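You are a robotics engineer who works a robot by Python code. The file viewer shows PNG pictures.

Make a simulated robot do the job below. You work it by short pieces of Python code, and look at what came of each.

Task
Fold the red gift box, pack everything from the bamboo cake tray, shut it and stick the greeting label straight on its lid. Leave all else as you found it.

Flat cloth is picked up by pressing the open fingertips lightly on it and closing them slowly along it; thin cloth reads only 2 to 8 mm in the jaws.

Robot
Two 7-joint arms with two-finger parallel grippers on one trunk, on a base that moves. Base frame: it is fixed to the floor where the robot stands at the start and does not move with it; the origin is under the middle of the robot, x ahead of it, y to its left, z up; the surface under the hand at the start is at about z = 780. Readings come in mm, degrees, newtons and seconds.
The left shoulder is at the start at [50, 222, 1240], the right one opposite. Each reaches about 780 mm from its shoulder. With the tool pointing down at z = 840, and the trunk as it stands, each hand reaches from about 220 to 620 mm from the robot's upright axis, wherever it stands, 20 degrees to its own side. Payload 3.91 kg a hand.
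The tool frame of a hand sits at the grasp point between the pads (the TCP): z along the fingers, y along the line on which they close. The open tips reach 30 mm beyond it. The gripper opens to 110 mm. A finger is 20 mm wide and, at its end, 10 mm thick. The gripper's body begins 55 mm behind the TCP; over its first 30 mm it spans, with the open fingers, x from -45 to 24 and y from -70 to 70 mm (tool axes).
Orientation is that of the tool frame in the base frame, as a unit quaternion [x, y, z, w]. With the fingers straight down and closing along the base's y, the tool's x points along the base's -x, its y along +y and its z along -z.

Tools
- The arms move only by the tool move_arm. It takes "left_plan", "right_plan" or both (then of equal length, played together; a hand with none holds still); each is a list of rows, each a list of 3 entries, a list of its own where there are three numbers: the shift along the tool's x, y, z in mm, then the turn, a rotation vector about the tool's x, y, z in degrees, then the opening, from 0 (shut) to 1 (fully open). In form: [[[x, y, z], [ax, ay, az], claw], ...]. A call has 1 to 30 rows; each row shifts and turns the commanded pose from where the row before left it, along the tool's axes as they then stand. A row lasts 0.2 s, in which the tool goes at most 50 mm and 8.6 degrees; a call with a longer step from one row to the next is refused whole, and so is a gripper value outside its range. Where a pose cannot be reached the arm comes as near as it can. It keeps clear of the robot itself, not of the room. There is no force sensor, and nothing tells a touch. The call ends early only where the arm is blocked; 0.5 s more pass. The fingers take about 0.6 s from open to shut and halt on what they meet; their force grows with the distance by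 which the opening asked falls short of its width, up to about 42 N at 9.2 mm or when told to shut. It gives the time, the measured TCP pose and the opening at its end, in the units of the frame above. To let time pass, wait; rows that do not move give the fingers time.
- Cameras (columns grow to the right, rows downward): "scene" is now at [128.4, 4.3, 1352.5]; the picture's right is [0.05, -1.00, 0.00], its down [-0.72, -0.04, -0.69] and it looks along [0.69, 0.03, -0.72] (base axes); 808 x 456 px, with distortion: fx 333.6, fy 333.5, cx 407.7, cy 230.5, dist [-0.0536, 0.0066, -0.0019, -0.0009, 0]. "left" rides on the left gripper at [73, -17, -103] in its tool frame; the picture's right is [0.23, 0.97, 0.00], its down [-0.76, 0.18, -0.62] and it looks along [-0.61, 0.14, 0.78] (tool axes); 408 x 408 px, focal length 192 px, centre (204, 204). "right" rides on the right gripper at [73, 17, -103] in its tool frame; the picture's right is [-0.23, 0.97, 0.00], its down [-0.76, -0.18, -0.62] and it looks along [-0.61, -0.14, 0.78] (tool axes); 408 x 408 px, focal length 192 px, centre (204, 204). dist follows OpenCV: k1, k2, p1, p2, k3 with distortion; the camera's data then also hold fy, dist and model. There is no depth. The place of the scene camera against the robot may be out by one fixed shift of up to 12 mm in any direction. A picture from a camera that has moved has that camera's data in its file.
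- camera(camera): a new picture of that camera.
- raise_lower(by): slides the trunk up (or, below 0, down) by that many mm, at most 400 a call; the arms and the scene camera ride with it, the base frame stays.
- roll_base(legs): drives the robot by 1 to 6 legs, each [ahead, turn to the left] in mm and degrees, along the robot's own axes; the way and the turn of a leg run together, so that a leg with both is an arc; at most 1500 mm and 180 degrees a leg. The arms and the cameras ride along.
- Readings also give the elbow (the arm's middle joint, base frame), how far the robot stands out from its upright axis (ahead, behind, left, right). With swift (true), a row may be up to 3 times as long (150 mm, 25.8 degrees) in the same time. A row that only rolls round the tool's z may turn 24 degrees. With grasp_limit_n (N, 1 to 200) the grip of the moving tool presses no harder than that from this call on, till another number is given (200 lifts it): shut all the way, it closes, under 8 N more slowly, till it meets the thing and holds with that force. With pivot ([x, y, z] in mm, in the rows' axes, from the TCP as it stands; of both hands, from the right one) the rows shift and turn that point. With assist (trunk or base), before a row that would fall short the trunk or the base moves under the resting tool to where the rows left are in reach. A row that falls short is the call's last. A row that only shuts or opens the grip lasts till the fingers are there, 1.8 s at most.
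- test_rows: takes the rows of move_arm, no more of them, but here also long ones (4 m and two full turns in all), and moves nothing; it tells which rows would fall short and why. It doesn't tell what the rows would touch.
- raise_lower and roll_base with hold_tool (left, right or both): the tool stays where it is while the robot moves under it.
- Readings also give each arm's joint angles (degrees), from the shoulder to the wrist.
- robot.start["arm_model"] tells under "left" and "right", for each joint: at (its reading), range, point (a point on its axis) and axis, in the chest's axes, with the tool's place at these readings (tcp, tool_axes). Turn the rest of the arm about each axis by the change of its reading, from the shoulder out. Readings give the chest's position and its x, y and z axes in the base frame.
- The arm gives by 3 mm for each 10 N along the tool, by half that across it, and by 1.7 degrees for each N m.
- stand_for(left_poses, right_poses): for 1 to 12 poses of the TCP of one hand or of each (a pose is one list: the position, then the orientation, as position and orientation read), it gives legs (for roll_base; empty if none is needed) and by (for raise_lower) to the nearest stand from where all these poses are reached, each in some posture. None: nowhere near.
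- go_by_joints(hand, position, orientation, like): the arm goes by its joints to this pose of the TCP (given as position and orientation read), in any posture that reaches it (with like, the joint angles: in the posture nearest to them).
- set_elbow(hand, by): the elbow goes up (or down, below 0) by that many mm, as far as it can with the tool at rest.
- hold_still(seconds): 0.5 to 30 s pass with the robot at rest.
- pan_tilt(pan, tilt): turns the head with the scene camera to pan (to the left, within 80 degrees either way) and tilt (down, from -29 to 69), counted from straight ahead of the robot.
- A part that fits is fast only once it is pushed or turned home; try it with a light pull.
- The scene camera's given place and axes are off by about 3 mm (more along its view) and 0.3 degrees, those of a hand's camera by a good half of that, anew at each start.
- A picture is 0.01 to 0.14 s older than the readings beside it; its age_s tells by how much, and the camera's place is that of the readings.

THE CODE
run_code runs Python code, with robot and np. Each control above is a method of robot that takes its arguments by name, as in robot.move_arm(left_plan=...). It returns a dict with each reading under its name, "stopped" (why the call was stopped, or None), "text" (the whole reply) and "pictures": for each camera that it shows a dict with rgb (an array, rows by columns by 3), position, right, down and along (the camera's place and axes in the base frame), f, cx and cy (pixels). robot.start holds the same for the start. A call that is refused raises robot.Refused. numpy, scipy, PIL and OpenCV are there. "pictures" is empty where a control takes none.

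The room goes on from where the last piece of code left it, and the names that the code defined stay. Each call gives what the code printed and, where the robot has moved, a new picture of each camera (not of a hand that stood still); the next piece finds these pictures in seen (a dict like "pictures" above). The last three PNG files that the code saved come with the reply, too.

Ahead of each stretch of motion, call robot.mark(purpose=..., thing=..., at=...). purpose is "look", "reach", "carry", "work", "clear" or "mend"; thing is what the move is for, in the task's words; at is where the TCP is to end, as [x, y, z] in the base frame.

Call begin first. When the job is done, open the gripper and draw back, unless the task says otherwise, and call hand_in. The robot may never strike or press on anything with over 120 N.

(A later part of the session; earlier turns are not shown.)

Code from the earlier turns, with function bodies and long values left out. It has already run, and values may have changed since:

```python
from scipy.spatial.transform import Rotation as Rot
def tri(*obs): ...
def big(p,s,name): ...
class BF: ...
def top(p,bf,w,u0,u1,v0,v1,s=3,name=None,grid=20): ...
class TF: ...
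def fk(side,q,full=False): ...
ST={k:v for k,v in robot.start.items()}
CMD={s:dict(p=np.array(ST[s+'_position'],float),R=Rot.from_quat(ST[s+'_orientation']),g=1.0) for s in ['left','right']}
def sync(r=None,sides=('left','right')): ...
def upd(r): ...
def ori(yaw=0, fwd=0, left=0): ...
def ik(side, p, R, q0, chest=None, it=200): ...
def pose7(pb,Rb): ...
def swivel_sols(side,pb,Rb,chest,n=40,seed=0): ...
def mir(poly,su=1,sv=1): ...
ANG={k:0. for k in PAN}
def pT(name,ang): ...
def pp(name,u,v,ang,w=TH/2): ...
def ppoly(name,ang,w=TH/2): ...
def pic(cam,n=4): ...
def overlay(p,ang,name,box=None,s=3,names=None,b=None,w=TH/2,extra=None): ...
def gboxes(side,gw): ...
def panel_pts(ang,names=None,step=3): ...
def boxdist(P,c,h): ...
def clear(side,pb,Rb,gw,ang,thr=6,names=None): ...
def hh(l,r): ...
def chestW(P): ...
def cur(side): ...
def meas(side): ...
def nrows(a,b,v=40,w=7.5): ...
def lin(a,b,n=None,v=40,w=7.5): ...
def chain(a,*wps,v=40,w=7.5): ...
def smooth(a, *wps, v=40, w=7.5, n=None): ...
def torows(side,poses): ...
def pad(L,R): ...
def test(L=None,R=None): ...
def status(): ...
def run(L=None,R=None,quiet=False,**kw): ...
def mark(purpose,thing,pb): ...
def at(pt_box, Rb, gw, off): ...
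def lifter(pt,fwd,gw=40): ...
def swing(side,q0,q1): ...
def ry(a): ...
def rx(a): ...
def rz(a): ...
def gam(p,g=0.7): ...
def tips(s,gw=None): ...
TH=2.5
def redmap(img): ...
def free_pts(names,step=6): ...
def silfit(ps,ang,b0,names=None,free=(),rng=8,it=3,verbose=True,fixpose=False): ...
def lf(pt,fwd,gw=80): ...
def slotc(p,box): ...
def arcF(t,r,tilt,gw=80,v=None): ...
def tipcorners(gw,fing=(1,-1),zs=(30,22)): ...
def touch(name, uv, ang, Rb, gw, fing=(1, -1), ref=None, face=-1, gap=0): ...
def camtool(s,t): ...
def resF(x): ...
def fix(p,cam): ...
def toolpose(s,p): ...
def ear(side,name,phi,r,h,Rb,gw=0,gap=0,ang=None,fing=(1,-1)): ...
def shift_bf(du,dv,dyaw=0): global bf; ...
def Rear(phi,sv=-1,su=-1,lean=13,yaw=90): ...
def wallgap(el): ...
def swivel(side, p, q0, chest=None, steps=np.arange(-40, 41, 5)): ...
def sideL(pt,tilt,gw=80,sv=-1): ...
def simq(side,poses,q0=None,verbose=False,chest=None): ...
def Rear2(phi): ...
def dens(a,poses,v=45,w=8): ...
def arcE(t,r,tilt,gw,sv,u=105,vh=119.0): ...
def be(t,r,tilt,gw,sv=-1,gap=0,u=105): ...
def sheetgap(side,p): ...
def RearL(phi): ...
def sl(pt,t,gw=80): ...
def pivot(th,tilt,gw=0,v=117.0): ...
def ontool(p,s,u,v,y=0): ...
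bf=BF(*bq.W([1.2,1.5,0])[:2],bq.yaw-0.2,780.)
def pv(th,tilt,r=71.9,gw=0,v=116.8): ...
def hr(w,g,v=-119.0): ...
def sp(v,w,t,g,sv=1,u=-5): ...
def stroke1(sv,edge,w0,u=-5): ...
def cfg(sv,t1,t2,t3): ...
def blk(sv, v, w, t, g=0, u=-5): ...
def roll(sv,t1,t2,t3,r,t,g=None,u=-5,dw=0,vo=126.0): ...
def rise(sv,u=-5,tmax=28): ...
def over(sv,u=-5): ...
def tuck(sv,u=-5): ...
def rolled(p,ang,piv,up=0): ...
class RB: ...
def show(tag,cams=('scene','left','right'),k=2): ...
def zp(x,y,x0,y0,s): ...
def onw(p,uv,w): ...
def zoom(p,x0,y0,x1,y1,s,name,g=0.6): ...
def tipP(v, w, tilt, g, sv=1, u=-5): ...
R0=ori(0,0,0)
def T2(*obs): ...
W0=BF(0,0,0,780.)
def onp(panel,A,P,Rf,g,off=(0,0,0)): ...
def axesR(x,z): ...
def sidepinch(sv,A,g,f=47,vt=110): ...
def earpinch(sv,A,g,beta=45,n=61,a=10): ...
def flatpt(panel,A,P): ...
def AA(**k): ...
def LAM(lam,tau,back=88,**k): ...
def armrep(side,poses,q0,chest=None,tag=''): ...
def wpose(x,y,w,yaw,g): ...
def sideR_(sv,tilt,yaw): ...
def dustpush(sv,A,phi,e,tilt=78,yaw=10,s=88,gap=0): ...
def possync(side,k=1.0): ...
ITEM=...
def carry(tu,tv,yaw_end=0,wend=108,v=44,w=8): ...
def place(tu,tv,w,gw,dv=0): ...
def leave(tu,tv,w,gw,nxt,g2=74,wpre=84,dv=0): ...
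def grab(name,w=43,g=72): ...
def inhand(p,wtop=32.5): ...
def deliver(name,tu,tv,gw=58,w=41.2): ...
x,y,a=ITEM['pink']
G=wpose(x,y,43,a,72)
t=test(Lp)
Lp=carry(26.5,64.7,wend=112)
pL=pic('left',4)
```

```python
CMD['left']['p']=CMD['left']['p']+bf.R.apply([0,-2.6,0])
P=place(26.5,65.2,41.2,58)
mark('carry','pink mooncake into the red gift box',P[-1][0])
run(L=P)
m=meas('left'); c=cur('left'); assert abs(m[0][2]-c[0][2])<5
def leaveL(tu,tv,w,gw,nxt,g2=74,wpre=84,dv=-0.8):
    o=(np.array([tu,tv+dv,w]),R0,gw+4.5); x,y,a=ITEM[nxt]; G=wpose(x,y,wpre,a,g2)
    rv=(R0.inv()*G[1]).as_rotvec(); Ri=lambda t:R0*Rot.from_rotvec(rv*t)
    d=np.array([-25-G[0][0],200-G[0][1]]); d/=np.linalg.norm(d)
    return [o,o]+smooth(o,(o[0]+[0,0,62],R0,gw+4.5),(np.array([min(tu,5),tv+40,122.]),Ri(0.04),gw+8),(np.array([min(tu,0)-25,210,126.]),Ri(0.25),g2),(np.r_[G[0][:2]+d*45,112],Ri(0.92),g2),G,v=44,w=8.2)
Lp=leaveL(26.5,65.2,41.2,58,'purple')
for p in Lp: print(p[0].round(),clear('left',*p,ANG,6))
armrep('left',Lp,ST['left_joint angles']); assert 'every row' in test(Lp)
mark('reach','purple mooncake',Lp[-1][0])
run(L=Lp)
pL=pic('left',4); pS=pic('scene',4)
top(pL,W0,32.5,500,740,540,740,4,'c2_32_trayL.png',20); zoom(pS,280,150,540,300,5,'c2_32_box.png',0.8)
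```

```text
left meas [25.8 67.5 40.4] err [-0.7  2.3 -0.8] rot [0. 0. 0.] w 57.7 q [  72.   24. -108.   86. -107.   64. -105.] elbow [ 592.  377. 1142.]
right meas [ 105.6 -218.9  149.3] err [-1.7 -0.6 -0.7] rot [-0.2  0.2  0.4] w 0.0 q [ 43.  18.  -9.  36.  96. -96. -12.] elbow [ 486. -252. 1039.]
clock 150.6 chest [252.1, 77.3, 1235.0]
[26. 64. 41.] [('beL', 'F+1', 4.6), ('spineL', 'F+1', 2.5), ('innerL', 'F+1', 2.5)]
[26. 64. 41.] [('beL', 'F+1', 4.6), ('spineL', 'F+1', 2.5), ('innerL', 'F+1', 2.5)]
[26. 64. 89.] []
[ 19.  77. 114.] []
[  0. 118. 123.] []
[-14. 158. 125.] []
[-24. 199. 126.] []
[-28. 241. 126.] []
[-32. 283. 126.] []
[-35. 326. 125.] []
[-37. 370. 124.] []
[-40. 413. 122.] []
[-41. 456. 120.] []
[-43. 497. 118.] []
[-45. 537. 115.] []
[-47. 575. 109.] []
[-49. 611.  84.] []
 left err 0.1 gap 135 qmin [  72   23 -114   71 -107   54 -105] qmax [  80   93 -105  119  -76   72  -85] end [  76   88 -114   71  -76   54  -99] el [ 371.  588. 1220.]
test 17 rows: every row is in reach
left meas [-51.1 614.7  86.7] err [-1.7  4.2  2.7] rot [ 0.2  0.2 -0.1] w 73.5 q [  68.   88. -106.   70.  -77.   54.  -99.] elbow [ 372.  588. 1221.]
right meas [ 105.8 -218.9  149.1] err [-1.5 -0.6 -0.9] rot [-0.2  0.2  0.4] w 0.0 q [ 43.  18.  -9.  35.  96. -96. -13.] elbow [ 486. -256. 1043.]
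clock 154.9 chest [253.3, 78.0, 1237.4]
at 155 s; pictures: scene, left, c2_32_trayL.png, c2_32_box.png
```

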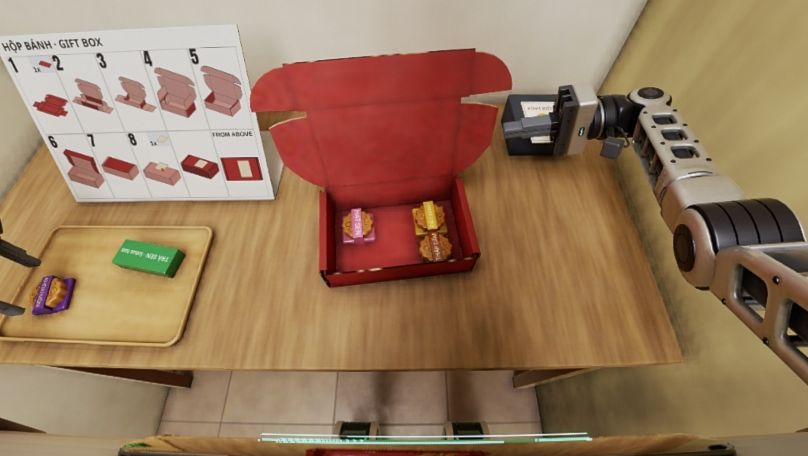

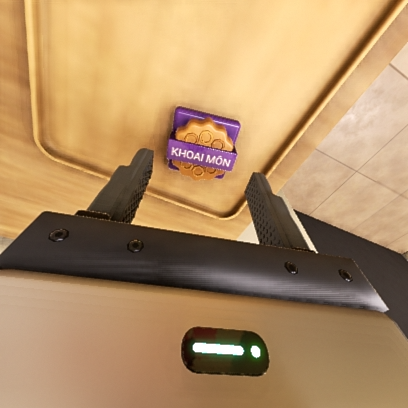

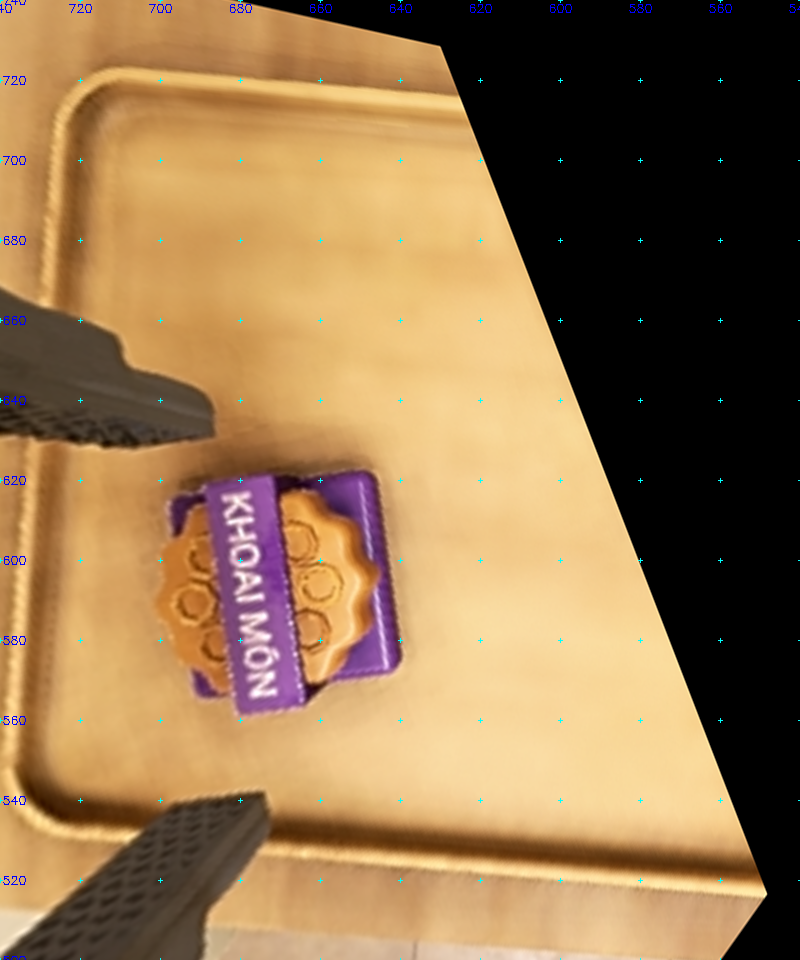

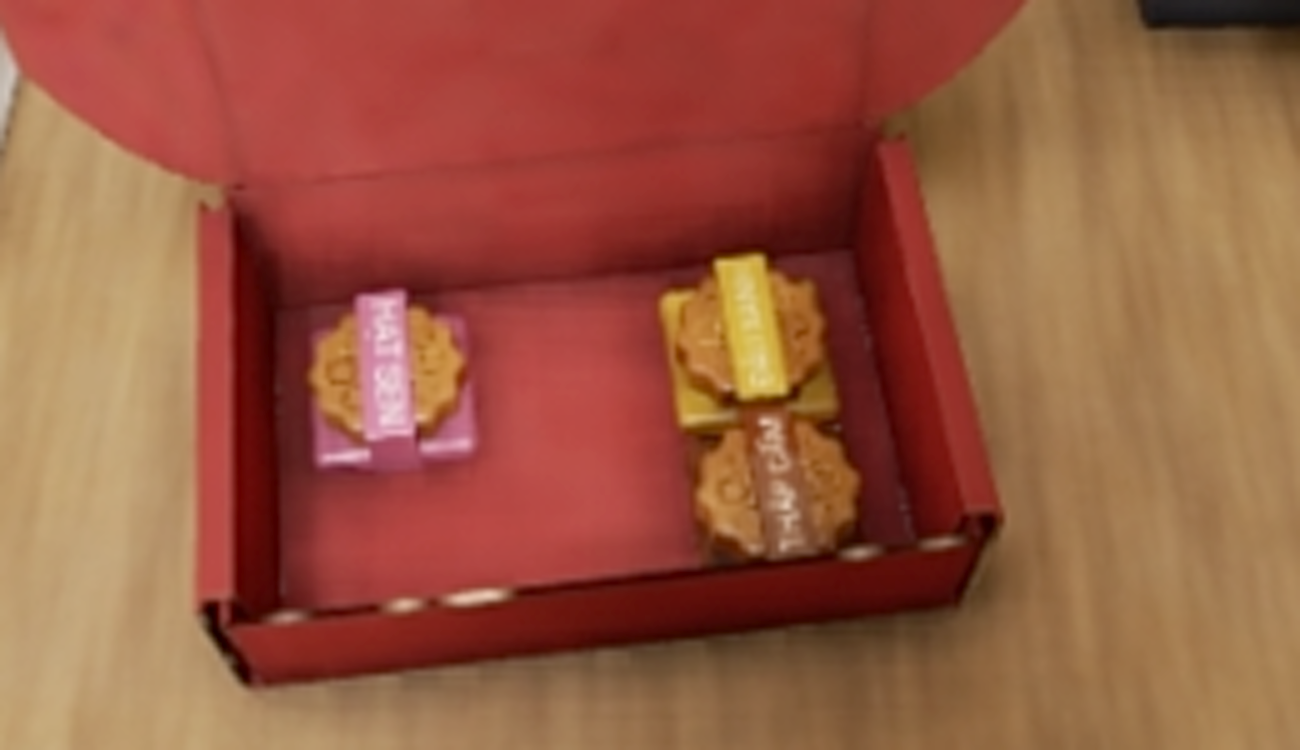

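```python
NM=['front','sideL','sideR','lid','tuck','teL','teR','dustL','dustR']
pS=pic('scene',6); b3,a3=silfit([pS],dict(ANG),bf,NM,['back','lid'])
bf=BF(b3.o[0]-0.3,b3.o[1]+0.5,b3.yaw-0.15,780.); R0=ori(0,0,0); print(bf.o,bf.yaw)
possync('left',0.7)
ITEM.update(purple=(591,676,97.6))
grab('purple')
pL=pic('left',4); top(pL,inhand(pL),32.5,-60,60,-60,60,6,'c2_33_inhand.png',10);
```

```text
fit [659.71  69.85   2.92  85.65  -0.83] n [230] mad 0.69
[659.40699302  70.34811206 780.        ] 2.7716688675786427
left meas [-39.  608.4  44.3] err [0.  0.1 1.3] rot [0.2 0.2 0.1] w 58.4 q [  62.   82. -108.   64.  -70.   48. -102.] elbow [ 394.  582. 1206.]
right meas [ 102.7 -223.5  149.2] err [-1.5 -0.5 -0.8] rot [-0.2  0.2  0.4] w 0.0 q [ 43.  18.  -9.  35.  96. -96. -13.] elbow [ 486. -256. 1043.]
clock 157.0 chest [253.2, 78.0, 1237.4]
at 157 s; pictures: scene, left, c2_33_inhand.png
```

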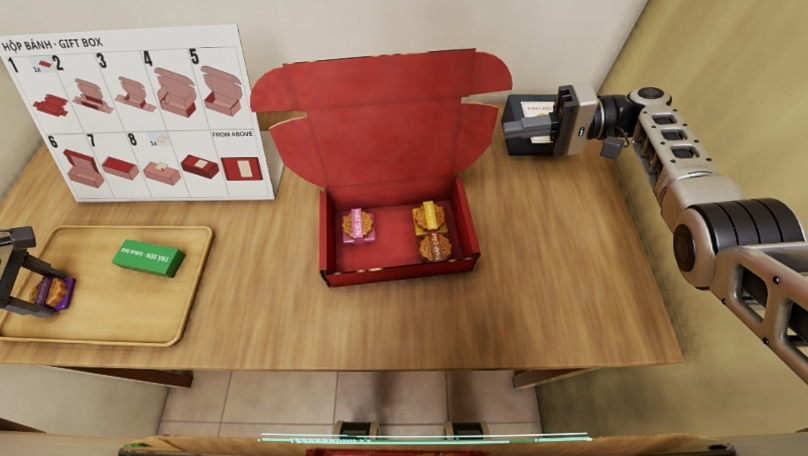

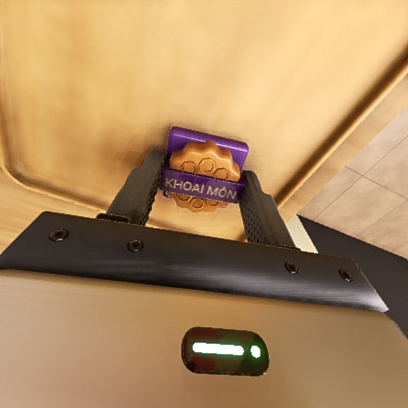

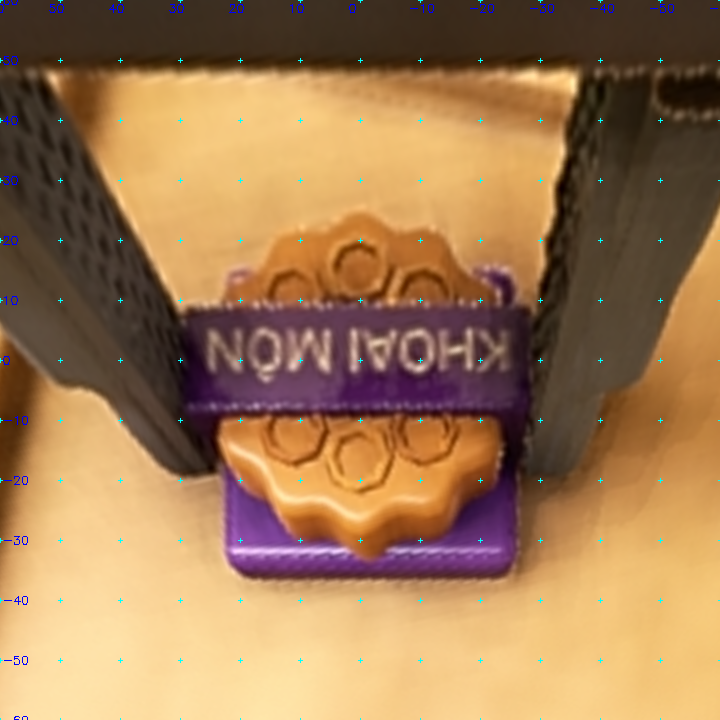

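```python
Lp=carry(-37,64,wend=112); assert 'every row' in test(Lp)
mark('carry','purple mooncake into the red gift box',[-37,64,41])
run(L=Lp)
pL=pic('left',4); top(pL,bf,71,-110,60,-20,150,5,'c2_34_top.png',20); top(pL,bf,6,-110,80,-110,130,4,'c2_34_low.png',20);
```

```text
test 15 rows: every row is in reach
left meas [-35.9  61.1 108.6] err [ 1.1 -2.9 -3.4] rot [0.1 0.1 0.1] w 58.3 q [  72.   30. -100.  108. -111.   77.  -91.] elbow [ 586.  408. 1149.]
right meas [ 102.7 -223.4  149.2] err [-1.5 -0.4 -0.8] rot [-0.3  0.2  0.4] w 0.0 q [ 43.  18.  -9.  35.  96. -96. -13.] elbow [ 486. -256. 1043.]
clock 160.6 chest [253.3, 78.0, 1237.1]
at 161 s; pictures: scene, left, c2_34_top.png, c2_34_low.png
```

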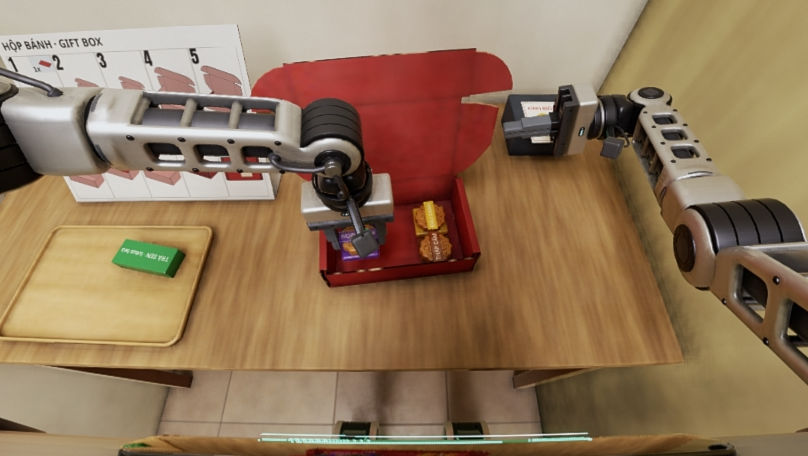

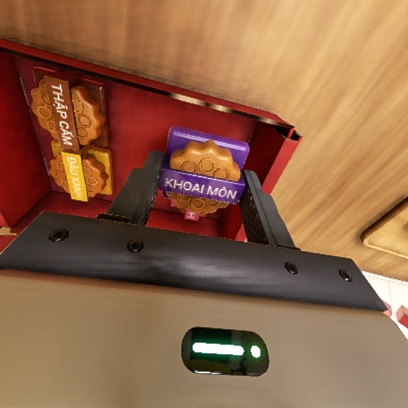

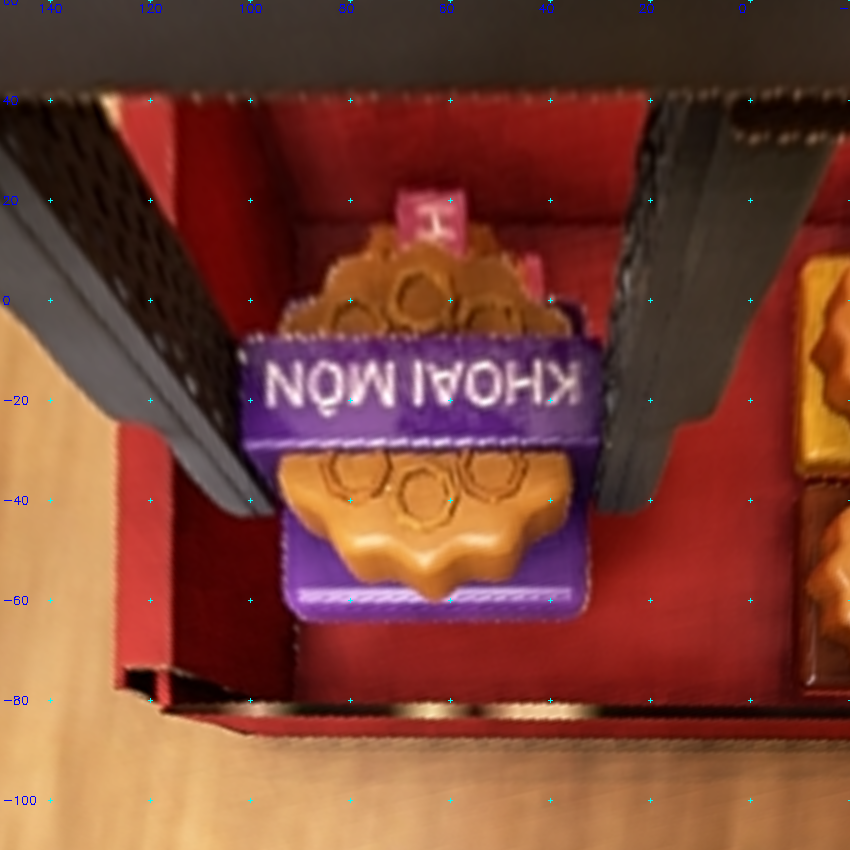

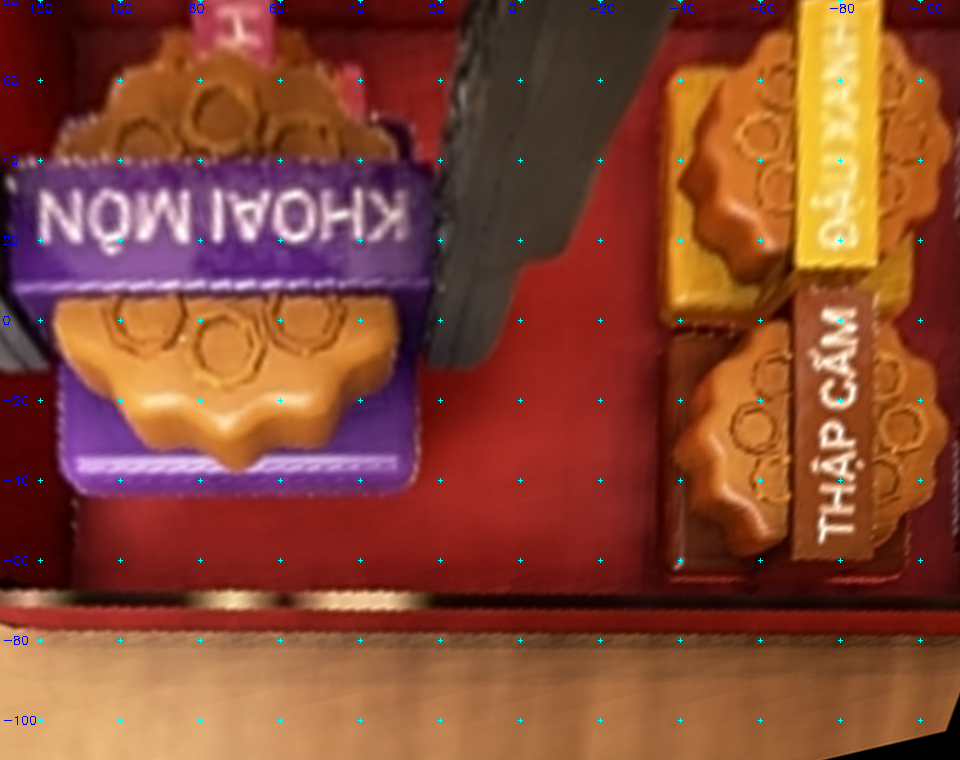

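```python
possync('left',0.8)
P=place(-37,65,41.4,58)
mark('carry','purple mooncake into the red gift box',P[-1][0])
run(L=P)
m=meas('left'); c=cur('left'); assert abs(m[0][2]-c[0][2])<6
def leaveL(tu,tv,w,gw,nxt,g2=74,wpre=84,dv=-0.8):
    o=(np.array([tu,tv+dv,w]),R0,gw+4.5); x,y,a=ITEM[nxt]; G=wpose(x,y,wpre,a,g2)
    rv=(R0.inv()*G[1]).as_rotvec(); Ri=lambda t:R0*Rot.from_rotvec(rv*t)
    d=np.array([-25-G[0][0],200-G[0][1]]); d/=np.linalg.norm(d)
    u1=(o[0]+[0,0,36],R0,gw+4.5); u2=(o[0]+[0,0,72],R0,gw+4.5)
    return [o,o,u1,u2]+smooth(u2,(np.array([min(tu,5),tv+40,126.]),Ri(0.08),gw+6),(np.array([min(tu,0)-5,210,126.]),Ri(0.35),g2),(np.r_[G[0][:2]+d*45,112],Ri(0.92),g2),G,v=44,w=8.2)
Lp=leaveL(-37,65,41.4,58,'tea',g2=62)
for p in Lp: print(p[0].round(),clear('left',*p,ANG,6))
assert 'every row' in test(Lp)
mark('reach','tea box',Lp[-1][0])
run(L=Lp)
pL=pic('left',4); pS=pic('scene',6)
top(pL,W0,32.5,570,730,430,600,5,'c2_35_trayL.png',20); zoom(pS,280,150,540,300,5,'c2_35_box.png',0.8)
b3,a3=silfit([pS],dict(ANG),bf,NM,['back','lid'])
```

```text
left meas [-37.8  65.7  42. ] err [-0.8  0.7  0.6] rot [0.  0.1 0.1] w 58.3 q [  65.   28. -104.  100. -118.   70.  -93.] elbow [ 570.  398. 1118.]
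right meas [ 102.7 -223.4  149.3] err [-1.5 -0.4 -0.7] rot [-0.2  0.2  0.4] w 0.0 q [ 43.  18.  -9.  35.  96. -96. -13.] elbow [ 486. -256. 1043.]
clock 161.6 chest [253.1, 78.0, 1237.2]
[-37.  64.  41.] [('feL', 'F+1', 4.8), ('spineL', 'F+1', 2.7), ('innerL', 'F+1', 2.7)]
[-37.  64.  41.] [('feL', 'F+1', 4.8), ('spineL', 'F+1', 2.7), ('innerL', 'F+1', 2.7)]
[-37.  64.  77.] []
[-37.  64. 113.] []
[-37. 105. 126.] []
[-39. 147. 126.] []
[-41. 190. 126.] []
[-41. 229. 126.] []
[-35. 267. 125.] []
[-25. 303. 123.] []
[-13. 338. 120.] []
[ -2. 373. 116.] []
[  5. 408. 109.] []
[ 10. 444.  84.] []
test 14 rows: every row is in reach
left meas [  8.9 445.5  87.8] err [-0.8  1.8  3.8] rot [0.  0.2 0.2] w 67.3 q [ 64.  80. -95.  93. -97.  60. -85.] elbow [ 409.  578. 1208.]
right meas [ 102.7 -223.5  149.2] err [-1.5 -0.5 -0.8] rot [-0.2  0.2  0.4] w 0.0 q [ 44.  18.  -9.  34.  96. -96. -14.] elbow [ 486. -257. 1043.]
clock 165.6 chest [253.7, 77.9, 1240.1]
fit [659.53  70.94   2.68  85.62  -0.82] n [273] mad 0.77
at 166 s; pictures: scene, left, c2_35_trayL.png, c2_35_box.png
```

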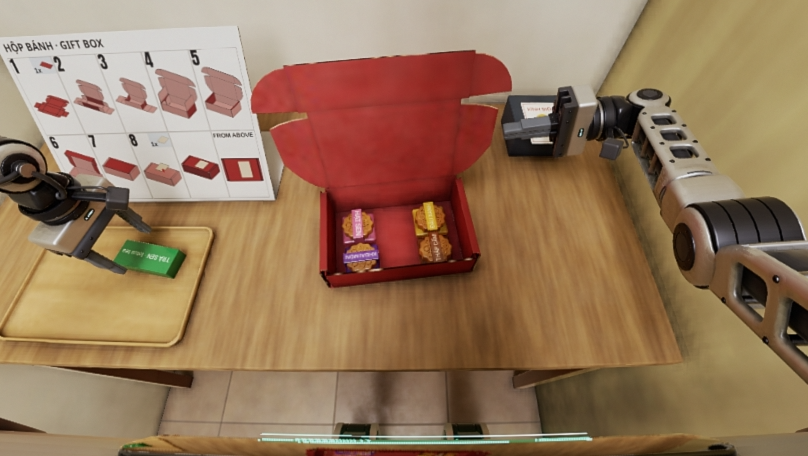

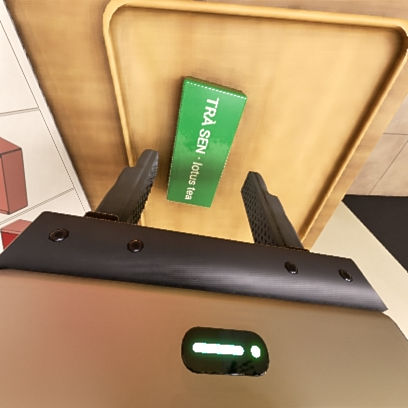

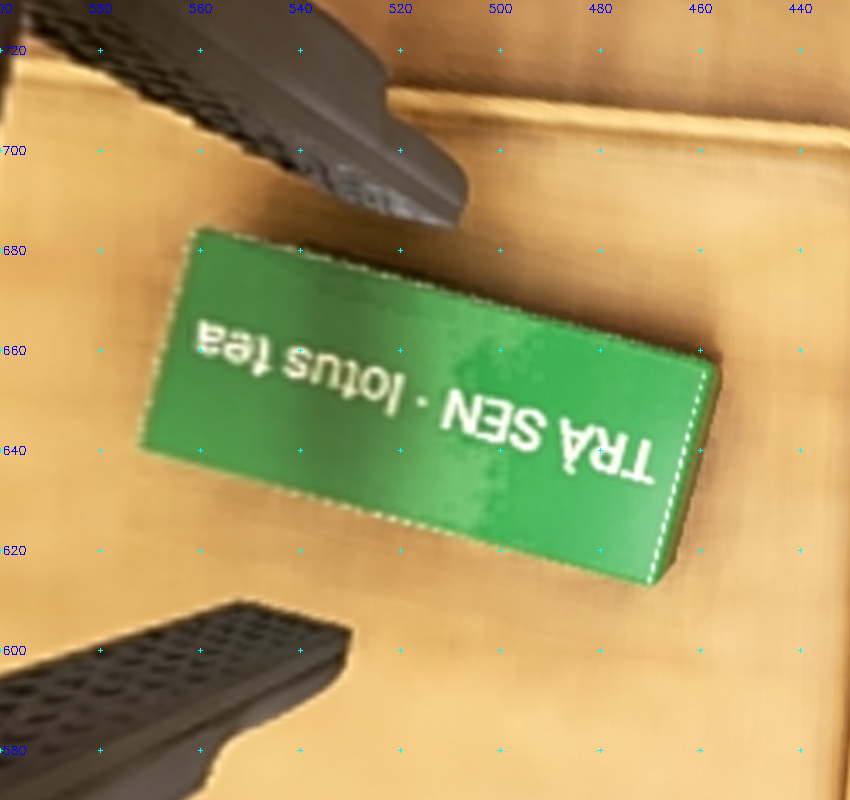

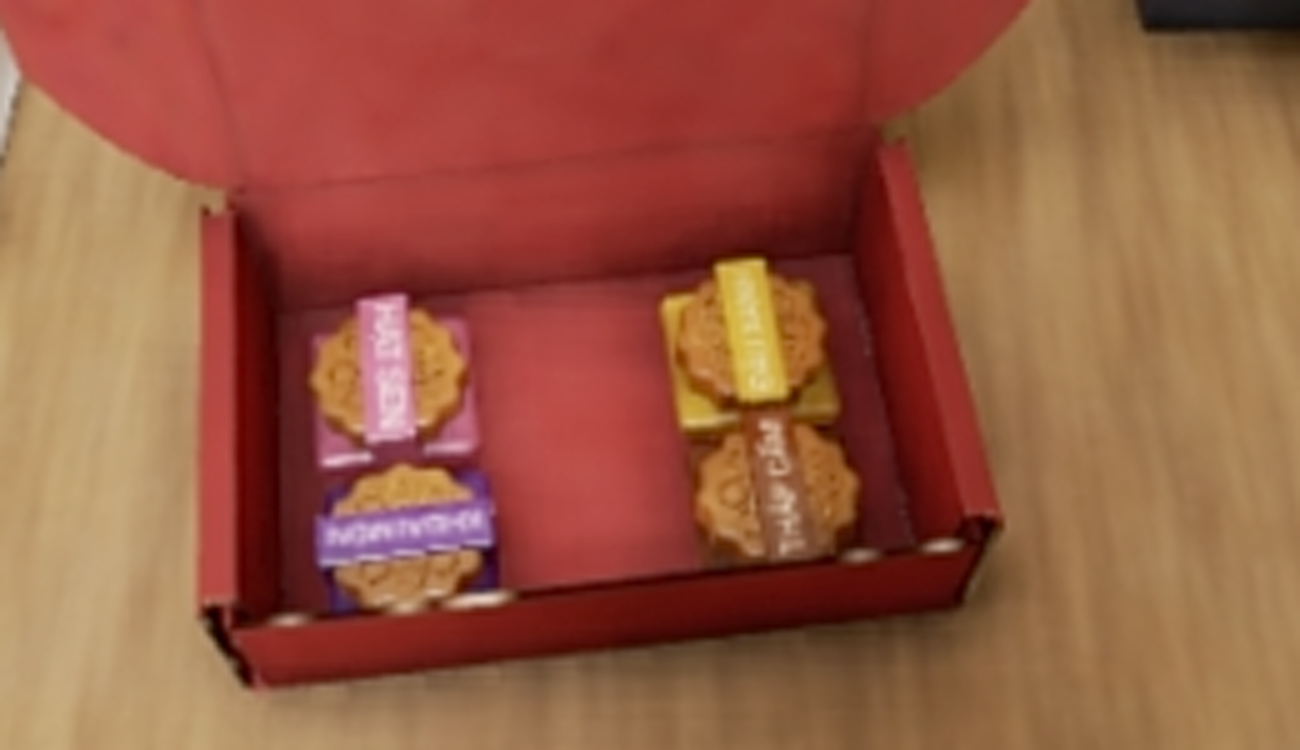

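```python
possync('left',0.4)
ITEM.update(tea=(648.5,514.5,75.2))
grab('tea',w=45,g=62)
pL=pic('left',4); top(pL,inhand(pL),32.5,-70,70,-60,60,5,'c2_36_inhand.png',10);
assert 40<ST['left_width']<50
Lp=carry(-2,0,wend=92); assert 'every row' in test(Lp)
print([p[0].round().tolist() for p in Lp[-5:]])
mark('carry','tea box into the red gift box',[-2,0,43])
run(L=Lp)
pL=pic('left',4); top(pL,bf,32,-100,80,-110,110,4,'c2_36_mid.png',20);
```

```text
left meas [  9.5 445.   46. ] err [-1.1  0.9  1. ] rot [-0.  -0.2  0.2] w 47.5 q [ 59.  76. -97.  87. -97.  53. -86.] elbow [ 422.  569. 1188.]
right meas [ 102.7 -223.4  149.2] err [-1.5 -0.4 -0.8] rot [-0.2  0.2  0.4] w 0.0 q [ 44.  18.  -9.  34.  96. -96. -14.] elbow [ 486. -257. 1043.]
clock 167.9 chest [253.8, 78.0, 1240.1]
test 13 rows: every row is in reach
[[-11.0, 158.0, 138.0], [-6.0, 114.0, 137.0], [-2.0, 72.0, 136.0], [-2.0, 34.0, 123.0], [-2.0, 0.0, 92.0]]
left meas [-2.   1.5 89.6] err [-0.   1.5 -2.4] rot [ 0.1 -0.   0.2] w 47.4 q [  70.   18.  -99.   91. -110.   76.  -95.] elbow [ 598.  346. 1135.]
right meas [ 102.8 -223.4  149.2] err [-1.4 -0.4 -0.8] rot [-0.2  0.2  0.4] w 0.0 q [ 43.  18.  -9.  35.  96. -96. -13.] elbow [ 483. -253. 1044.]
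clock 171.5 chest [252.7, 77.2, 1236.0]
at 172 s; pictures: scene, left, c2_36_inhand.png, c2_36_mid.png
```

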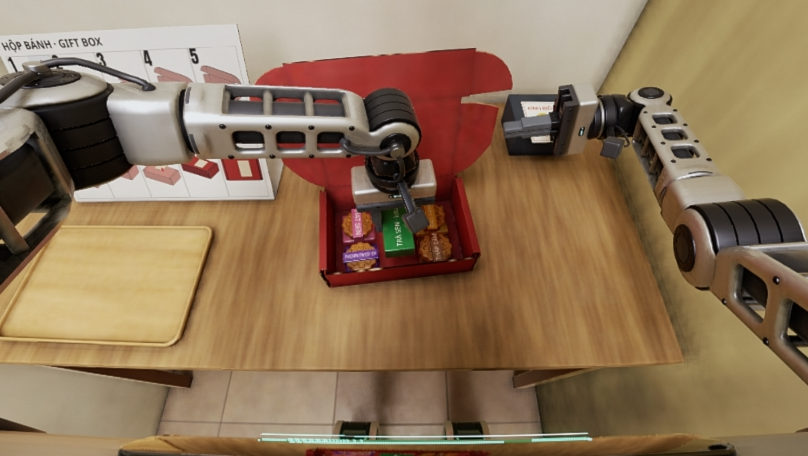

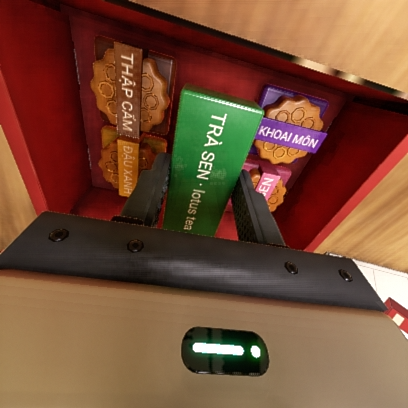

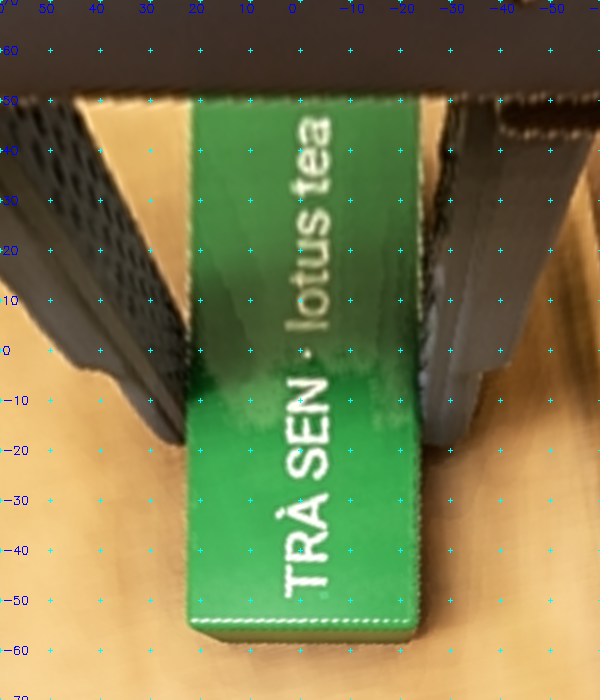

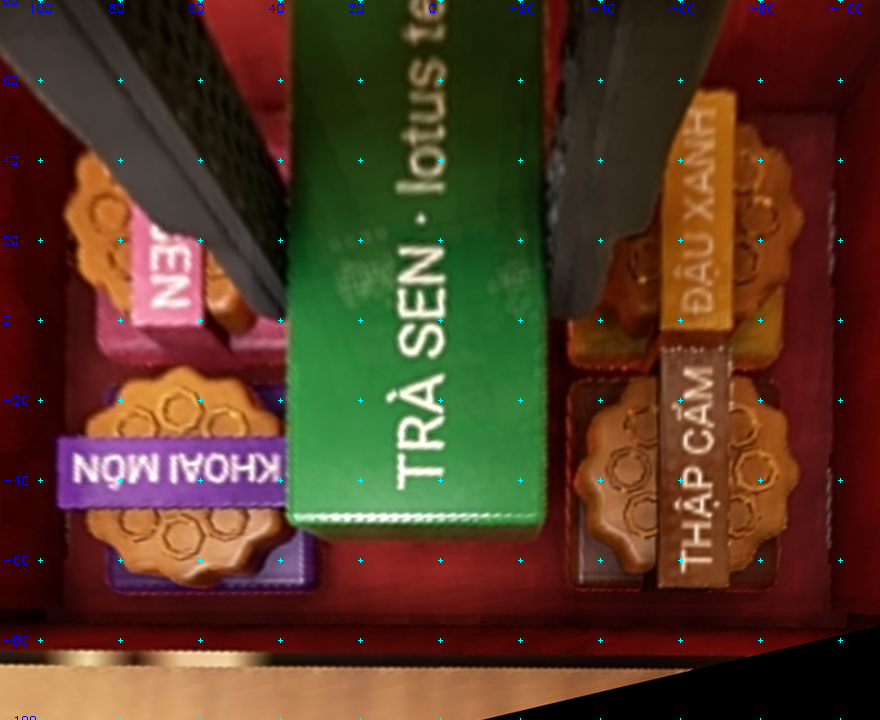

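```python
P=place(-2,0,44.3,47)
mark('carry','tea box into the red gift box',P[-1][0])
run(L=P)
m=meas('left'); c=cur('left'); assert abs(m[0][2]-c[0][2])<6
ANG.update(back=85.6,lid=-0.85,tuck=-0.3)
def sidepinchL(A,g,f=47,vt=110,dz=0):
    p=onp('tuck',A,[300+f,vt,TH/2],axesR([-1,0,0],[0,-1,0]),g,[0,0,30]); return (p[0]+[0,0,dz],p[1],g)
o=(P[-1][0],R0,51.5); u1=(o[0]+[0,0,36],R0,51.5); u2=(o[0]+[0,0,72],R0,51.5)
S0=sidepinchL(ANG,30,vt=195); rv=(R0.inv()*S0[1]).as_rotvec(); print(np.degrees(np.linalg.norm(rv)))
Ri=lambda t:R0*Rot.from_rotvec(rv*t)
Lp=[o,o,u1,u2]+smooth(u2,(np.array([-8,70,160.]),Ri(0.2),40),(np.array([5,190,215.]),Ri(0.52),30),(np.array([60,240,258.]),Ri(0.84),30),S0,v=40,w=8.2)
for p in Lp: print(p[0].round(),clear('left',*p,ANG,14),sheetgap('left',p))
q=armrep('left',Lp+[sidepinchL(ANG,30)],ST['left_joint angles']); armrep('left',[sidepinchL(AA(tuck=t),0) for t in list(range(0,149,12))+list(range(148,39,-12))],q)
test(Lp);
```

```text
left meas [-0.7  1.3 42.5] err [ 1.3  1.3 -1.8] rot [0.  0.  0.1] w 47.4 q [  66.   15. -101.   84. -113.   71.  -98.] elbow [ 590.  334. 1112.]
right meas [ 102.6 -223.3  149.4] err [-1.6 -0.3 -0.6] rot [-0.2  0.2  0.4] w 0.0 q [ 43.  18.  -9.  35.  96. -96. -13.] elbow [ 483. -253. 1044.]
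clock 172.4 chest [252.5, 77.3, 1236.1]
116.84913442847395
[-2.  0. 44.] [('base', 'f+1', 11.8), ('base', 'f-1', 11.8)] 201
[-2.  0. 44.] [('base', 'f+1', 11.8), ('base', 'f-1', 11.8)] 201
[-2.  0. 80.] [] 210
[ -2.   0. 116.] [] 219
[ -5.  23. 132.] [] 209
[ -7.  46. 146.] [] 200
[ -8.  70. 160.] [] 192
[ -7.  96. 173.] [] 185
[ -5. 124. 185.] [] 180
[ -2. 152. 196.] [] 173
[  2. 176. 207.] [] 169
[  6. 193. 217.] [] 167
[ 13. 208. 227.] [] 165
[ 24. 221. 237.] [] 160
[ 37. 232. 246.] [] 154
[ 51. 239. 254.] [] 147
[ 66. 240. 260.] [] 130
[ 83. 235. 266.] [] 110
[101. 225. 270.] [] 89
 left err 86.8 gap 81 qmin [  66   15 -141   71 -162  -78 -169] qmax [112  80 -97 128 -92  79 -95] end [  91   51 -130   79 -149  -65 -128] el [ 537.  500. 1227.]
 left err 409.2 gap 61 qmin [  85  -23 -146   80 -161  -65 -172] qmax [ 143   58 -117  144 -149   89  -50] end [ 138  -23 -142  144 -161   88  -50] el [ 500.  152. 1427.]
test 19 rows: left hand would fall short: row 12, 13, 14, 15, 16, 17, 18, 19 (row 12: joint 7 at its end (1 is at the shoulder); short by 11.0 mm and 4.0 degrees; another posture of the arm reaches the last pose; with assist the robot looks for a place from which the rows are in reach)
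at 172 s; pictures: scene, left
```

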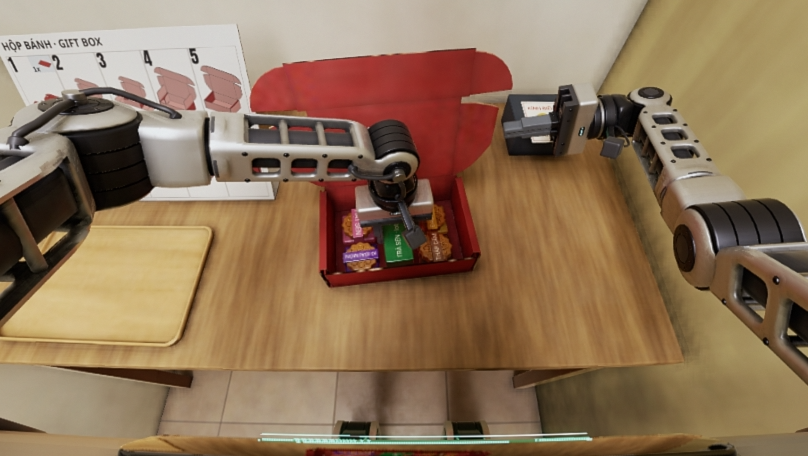

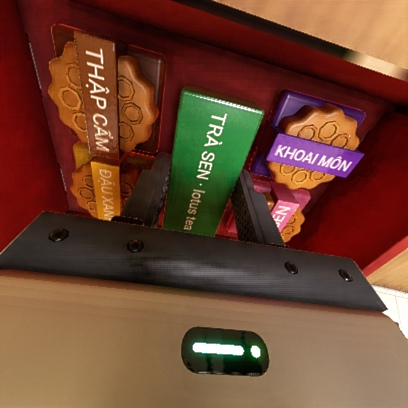

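```python
def rollz(R,a): return R*Rot.from_rotvec([0,0,np.radians(a)])
# tilt and roll separately: R = tilt_about_u * yaw
def TY(tilt,yaw,fwd=0): return ori(yaw,fwd,-tilt)
print(np.degrees((TY(90,270,0).inv()*S0[1]).magnitude()), np.degrees((TY(90,270-5.5,0).inv()*S0[1]).magnitude()),np.degrees((TY(90,270+5.5,0).inv()*S0[1]).magnitude()))
try: print(robot.test_rows(left_plan=[[[0,0,-40],[0,0,0],0.5],[[0,0,-40],[0,0,0],0.5],[[0,30,-20],[0,0,-24],0.5]])['text'])
except Exception as e: print('ref',e)
```

```text
5.550000000000006 11.050000000000011 0.049999999999989844
every row is in reach
at 172 s; pictures: scene
```

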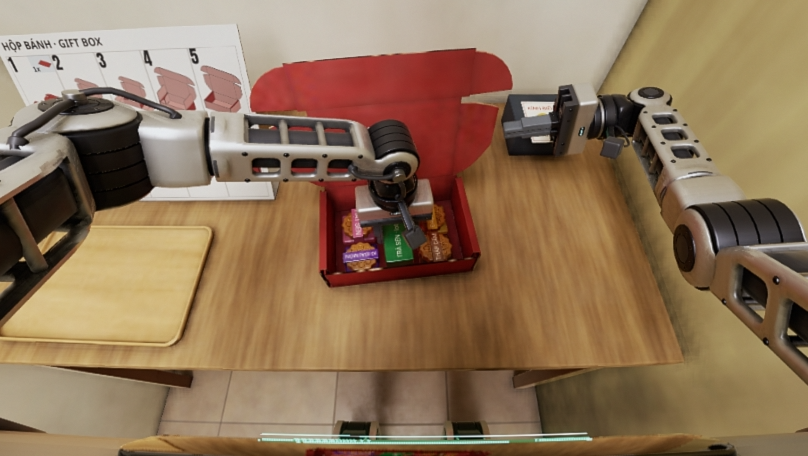

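```python
yawT=275.55
P1=smooth((u2[0],R0,40),(np.array([-35,55,150.]),R0,40),(np.array([-35,140,195.]),R0,30),n=12)
Lp=[o,o,u1,u2]+[(p[0],ori(yawT*(k+1)/12,0,0),p[2]) for k,p in enumerate(P1)]
P2=smooth((P1[-1][0],R0,30),(np.array([10,205,240.]),R0,30),(np.array([70,232,266.]),R0,30),(S0[0],R0,30),n=11)
Lp+=[(p[0],TY(90*(k+1)/11,yawT),30) for k,p in enumerate(P2)]
Lp[-1]=S0
for p in Lp[3:]: print(p[0].round(),clear('left',*p,ANG,20),sheetgap('left',p))
q=armrep('left',Lp+[sidepinchL(ANG,30,vt=150),sidepinchL(ANG,30)],ST['left_joint angles']); armrep('left',[sidepinchL(AA(tuck=t),0) for t in list(range(0,149,12))+list(range(148,39,-12))],q)
t=test(Lp)
if 'every row' in t and all(not clear('left',*p,ANG,12) for p in Lp[3:]):
    mark('reach','red gift box: left end of the tuck flap',S0[0])
    try:
        run(L=Lp)
        show('c2_37',('left','scene'))
    except robot.Refused as e: print('refused',e)
```

```text
[ -2.   0. 116.] [] 219
[-11.  10. 123.] [] 230
[-20.  20. 129.] [] 247
[-27.  31. 136.] [] 229
[-33.  42. 142.] [] 220
[-35.  53. 149.] [] 227
[-35.  65. 156.] [] 224
[-35.  77. 162.] [] 211
[-35.  89. 169.] [] 190
[-35. 101. 175.] [] 194
[-35. 114. 182.] [] 207
[-35. 127. 188.] [] 209
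[-35. 140. 195.] [] 205
[-29. 155. 205.] [] 200
[-21. 170. 214.] [] 195
[-12. 182. 223.] [] 190
[ -3. 194. 231.] [] 184
[  8. 204. 239.] [] 177
[ 20. 213. 246.] [] 167
[ 35. 221. 254.] [] 155
[ 51. 228. 260.] [] 141
[ 67. 232. 265.] [] 125
[ 84. 230. 268.] [] 108
[101. 225. 270.] [] 89
 left err 0.1 gap 81 qmin [  23   15 -101   72 -114   67  -98] qmax [ 73  69 -22 124 -39 106 171] end [ 30  42 -27  80 -44  70  99] el [ 464.  474. 1046.]
 left err 0.1 gap 61 qmin [ 12  24 -27  76 -65  70 -52] qmax [ 29  42  -4  89 -44  85  99] end [ 20  39 -17  87 -50  71  62] el [ 433.  471. 1023.]
test 27 rows: every row is in reach
refused row 5 steps farther than a row can; nothing moved
at 172 s; pictures: scene
```

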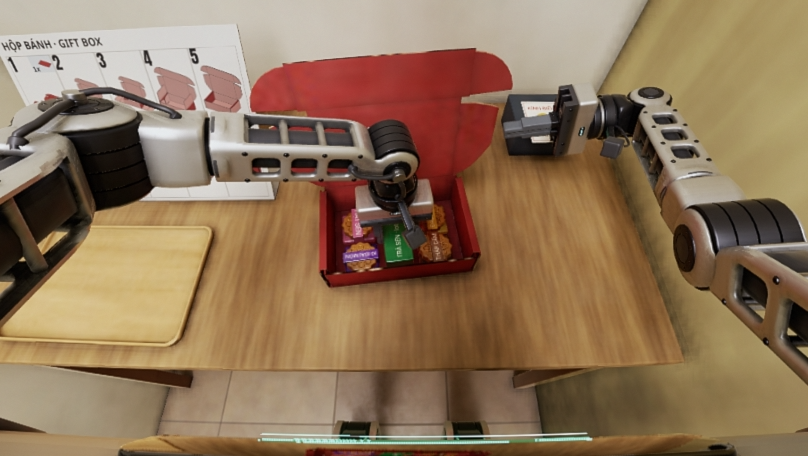

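```python
N=22
P1=smooth((u2[0],R0,40),(np.array([-30,60,155.]),R0,40),(np.array([-30,150,205.]),R0,30),(np.array([15,215,245.]),R0,30),(np.array([70,235,266.]),R0,30),(S0[0],R0,30),n=N)
Lq=[(p[0],TY(90*((k+1)/N)**1.25,yawT*(k+1)/N),30 if k>2 else 40) for k,p in enumerate(P1)]; Lq[-1]=S0
for p in Lq: print(p[0].round(),clear('left',*p,ANG,25),sheetgap('left',p))
q=armrep('left',[u1,u2]+Lq+[sidepinchL(ANG,30,vt=150),sidepinchL(ANG,30)],ST['left_joint angles']); armrep('left',[sidepinchL(AA(tuck=t),0) for t in list(range(0,149,12))+list(range(148,39,-12))],q)
t=test([o,u1,u2]+Lq)
if 'every row' in t and all(not clear('left',*p,ANG,12) for p in Lq):
    mark('clear','tea box',u2[0])
    run(L=[o,o,u1,u2],quiet=True)
    mark('reach','red gift box: left end of the tuck flap',S0[0])
    run(L=Lq,swift=True)
    show('c2_37',('left','scene'))
```

```text
[-11.  12. 125.] [] 221
[-19.  25. 133.] [] 228
[-25.  38. 141.] [] 237
[-29.  51. 150.] [] 228
[-30.  65. 158.] [] 209
[-30.  79. 166.] [] 196
[-30.  94. 174.] [] 190
[-30. 109. 182.] [] 191
[-30. 124. 190.] [] 198
[-30. 138. 198.] [] 194
[-30. 152. 206.] [] 191
[-27. 165. 214.] [] 174
[-20. 179. 222.] [] 163
[-10. 192. 229.] [] 154
[  1. 204. 237.] [] 145
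[ 12. 213. 243.] [] 140
[ 24. 221. 250.] [] 132
[ 38. 228. 256.] [] 123
[ 54. 233. 262.] [] 117
[ 70. 235. 266.] [] 113
[ 85. 232. 269.] [] 106
[101. 225. 270.] [('teL', 'f+1', 24.0), ('teL', 'f-1', 24.0)] 89
 left err 0.1 gap 81 qmin [  50   17  -99   72 -110   49  -96] qmax [ 73  79 -67 123  -7  79  78] end [ 54  56 -72  80  -8  61  78] el [ 491.  517. 1134.]
 left err 0.1 gap 61 qmin [ 26  45 -72  76 -31  57 -68] qmax [ 54  59 -42  89  -8  67  77] end [ 44  59 -63  87 -13  58  38] el [ 465.  529. 1121.]
test 25 rows: every row is in reach
left meas [101.5 223.  269.5] err [ 0.6 -2.  -0.7] rot [-0.1  0.1 -0.2] w 31.7 q [ 53.  61. -71.  71.  -6.  74.  76.] elbow [ 474.  535. 1148.]
right meas [ 102.7 -223.5  149.2] err [-1.5 -0.5 -0.8] rot [-0.2  0.2  0.4] w 0.0 q [ 43.  18.  -9.  35.  96. -96. -13.] elbow [ 483. -255. 1046.]
clock 179.5 chest [253.7, 77.3, 1237.9]
at 180 s; pictures: scene, left, c2_37_left.png, c2_37_scene.png
```

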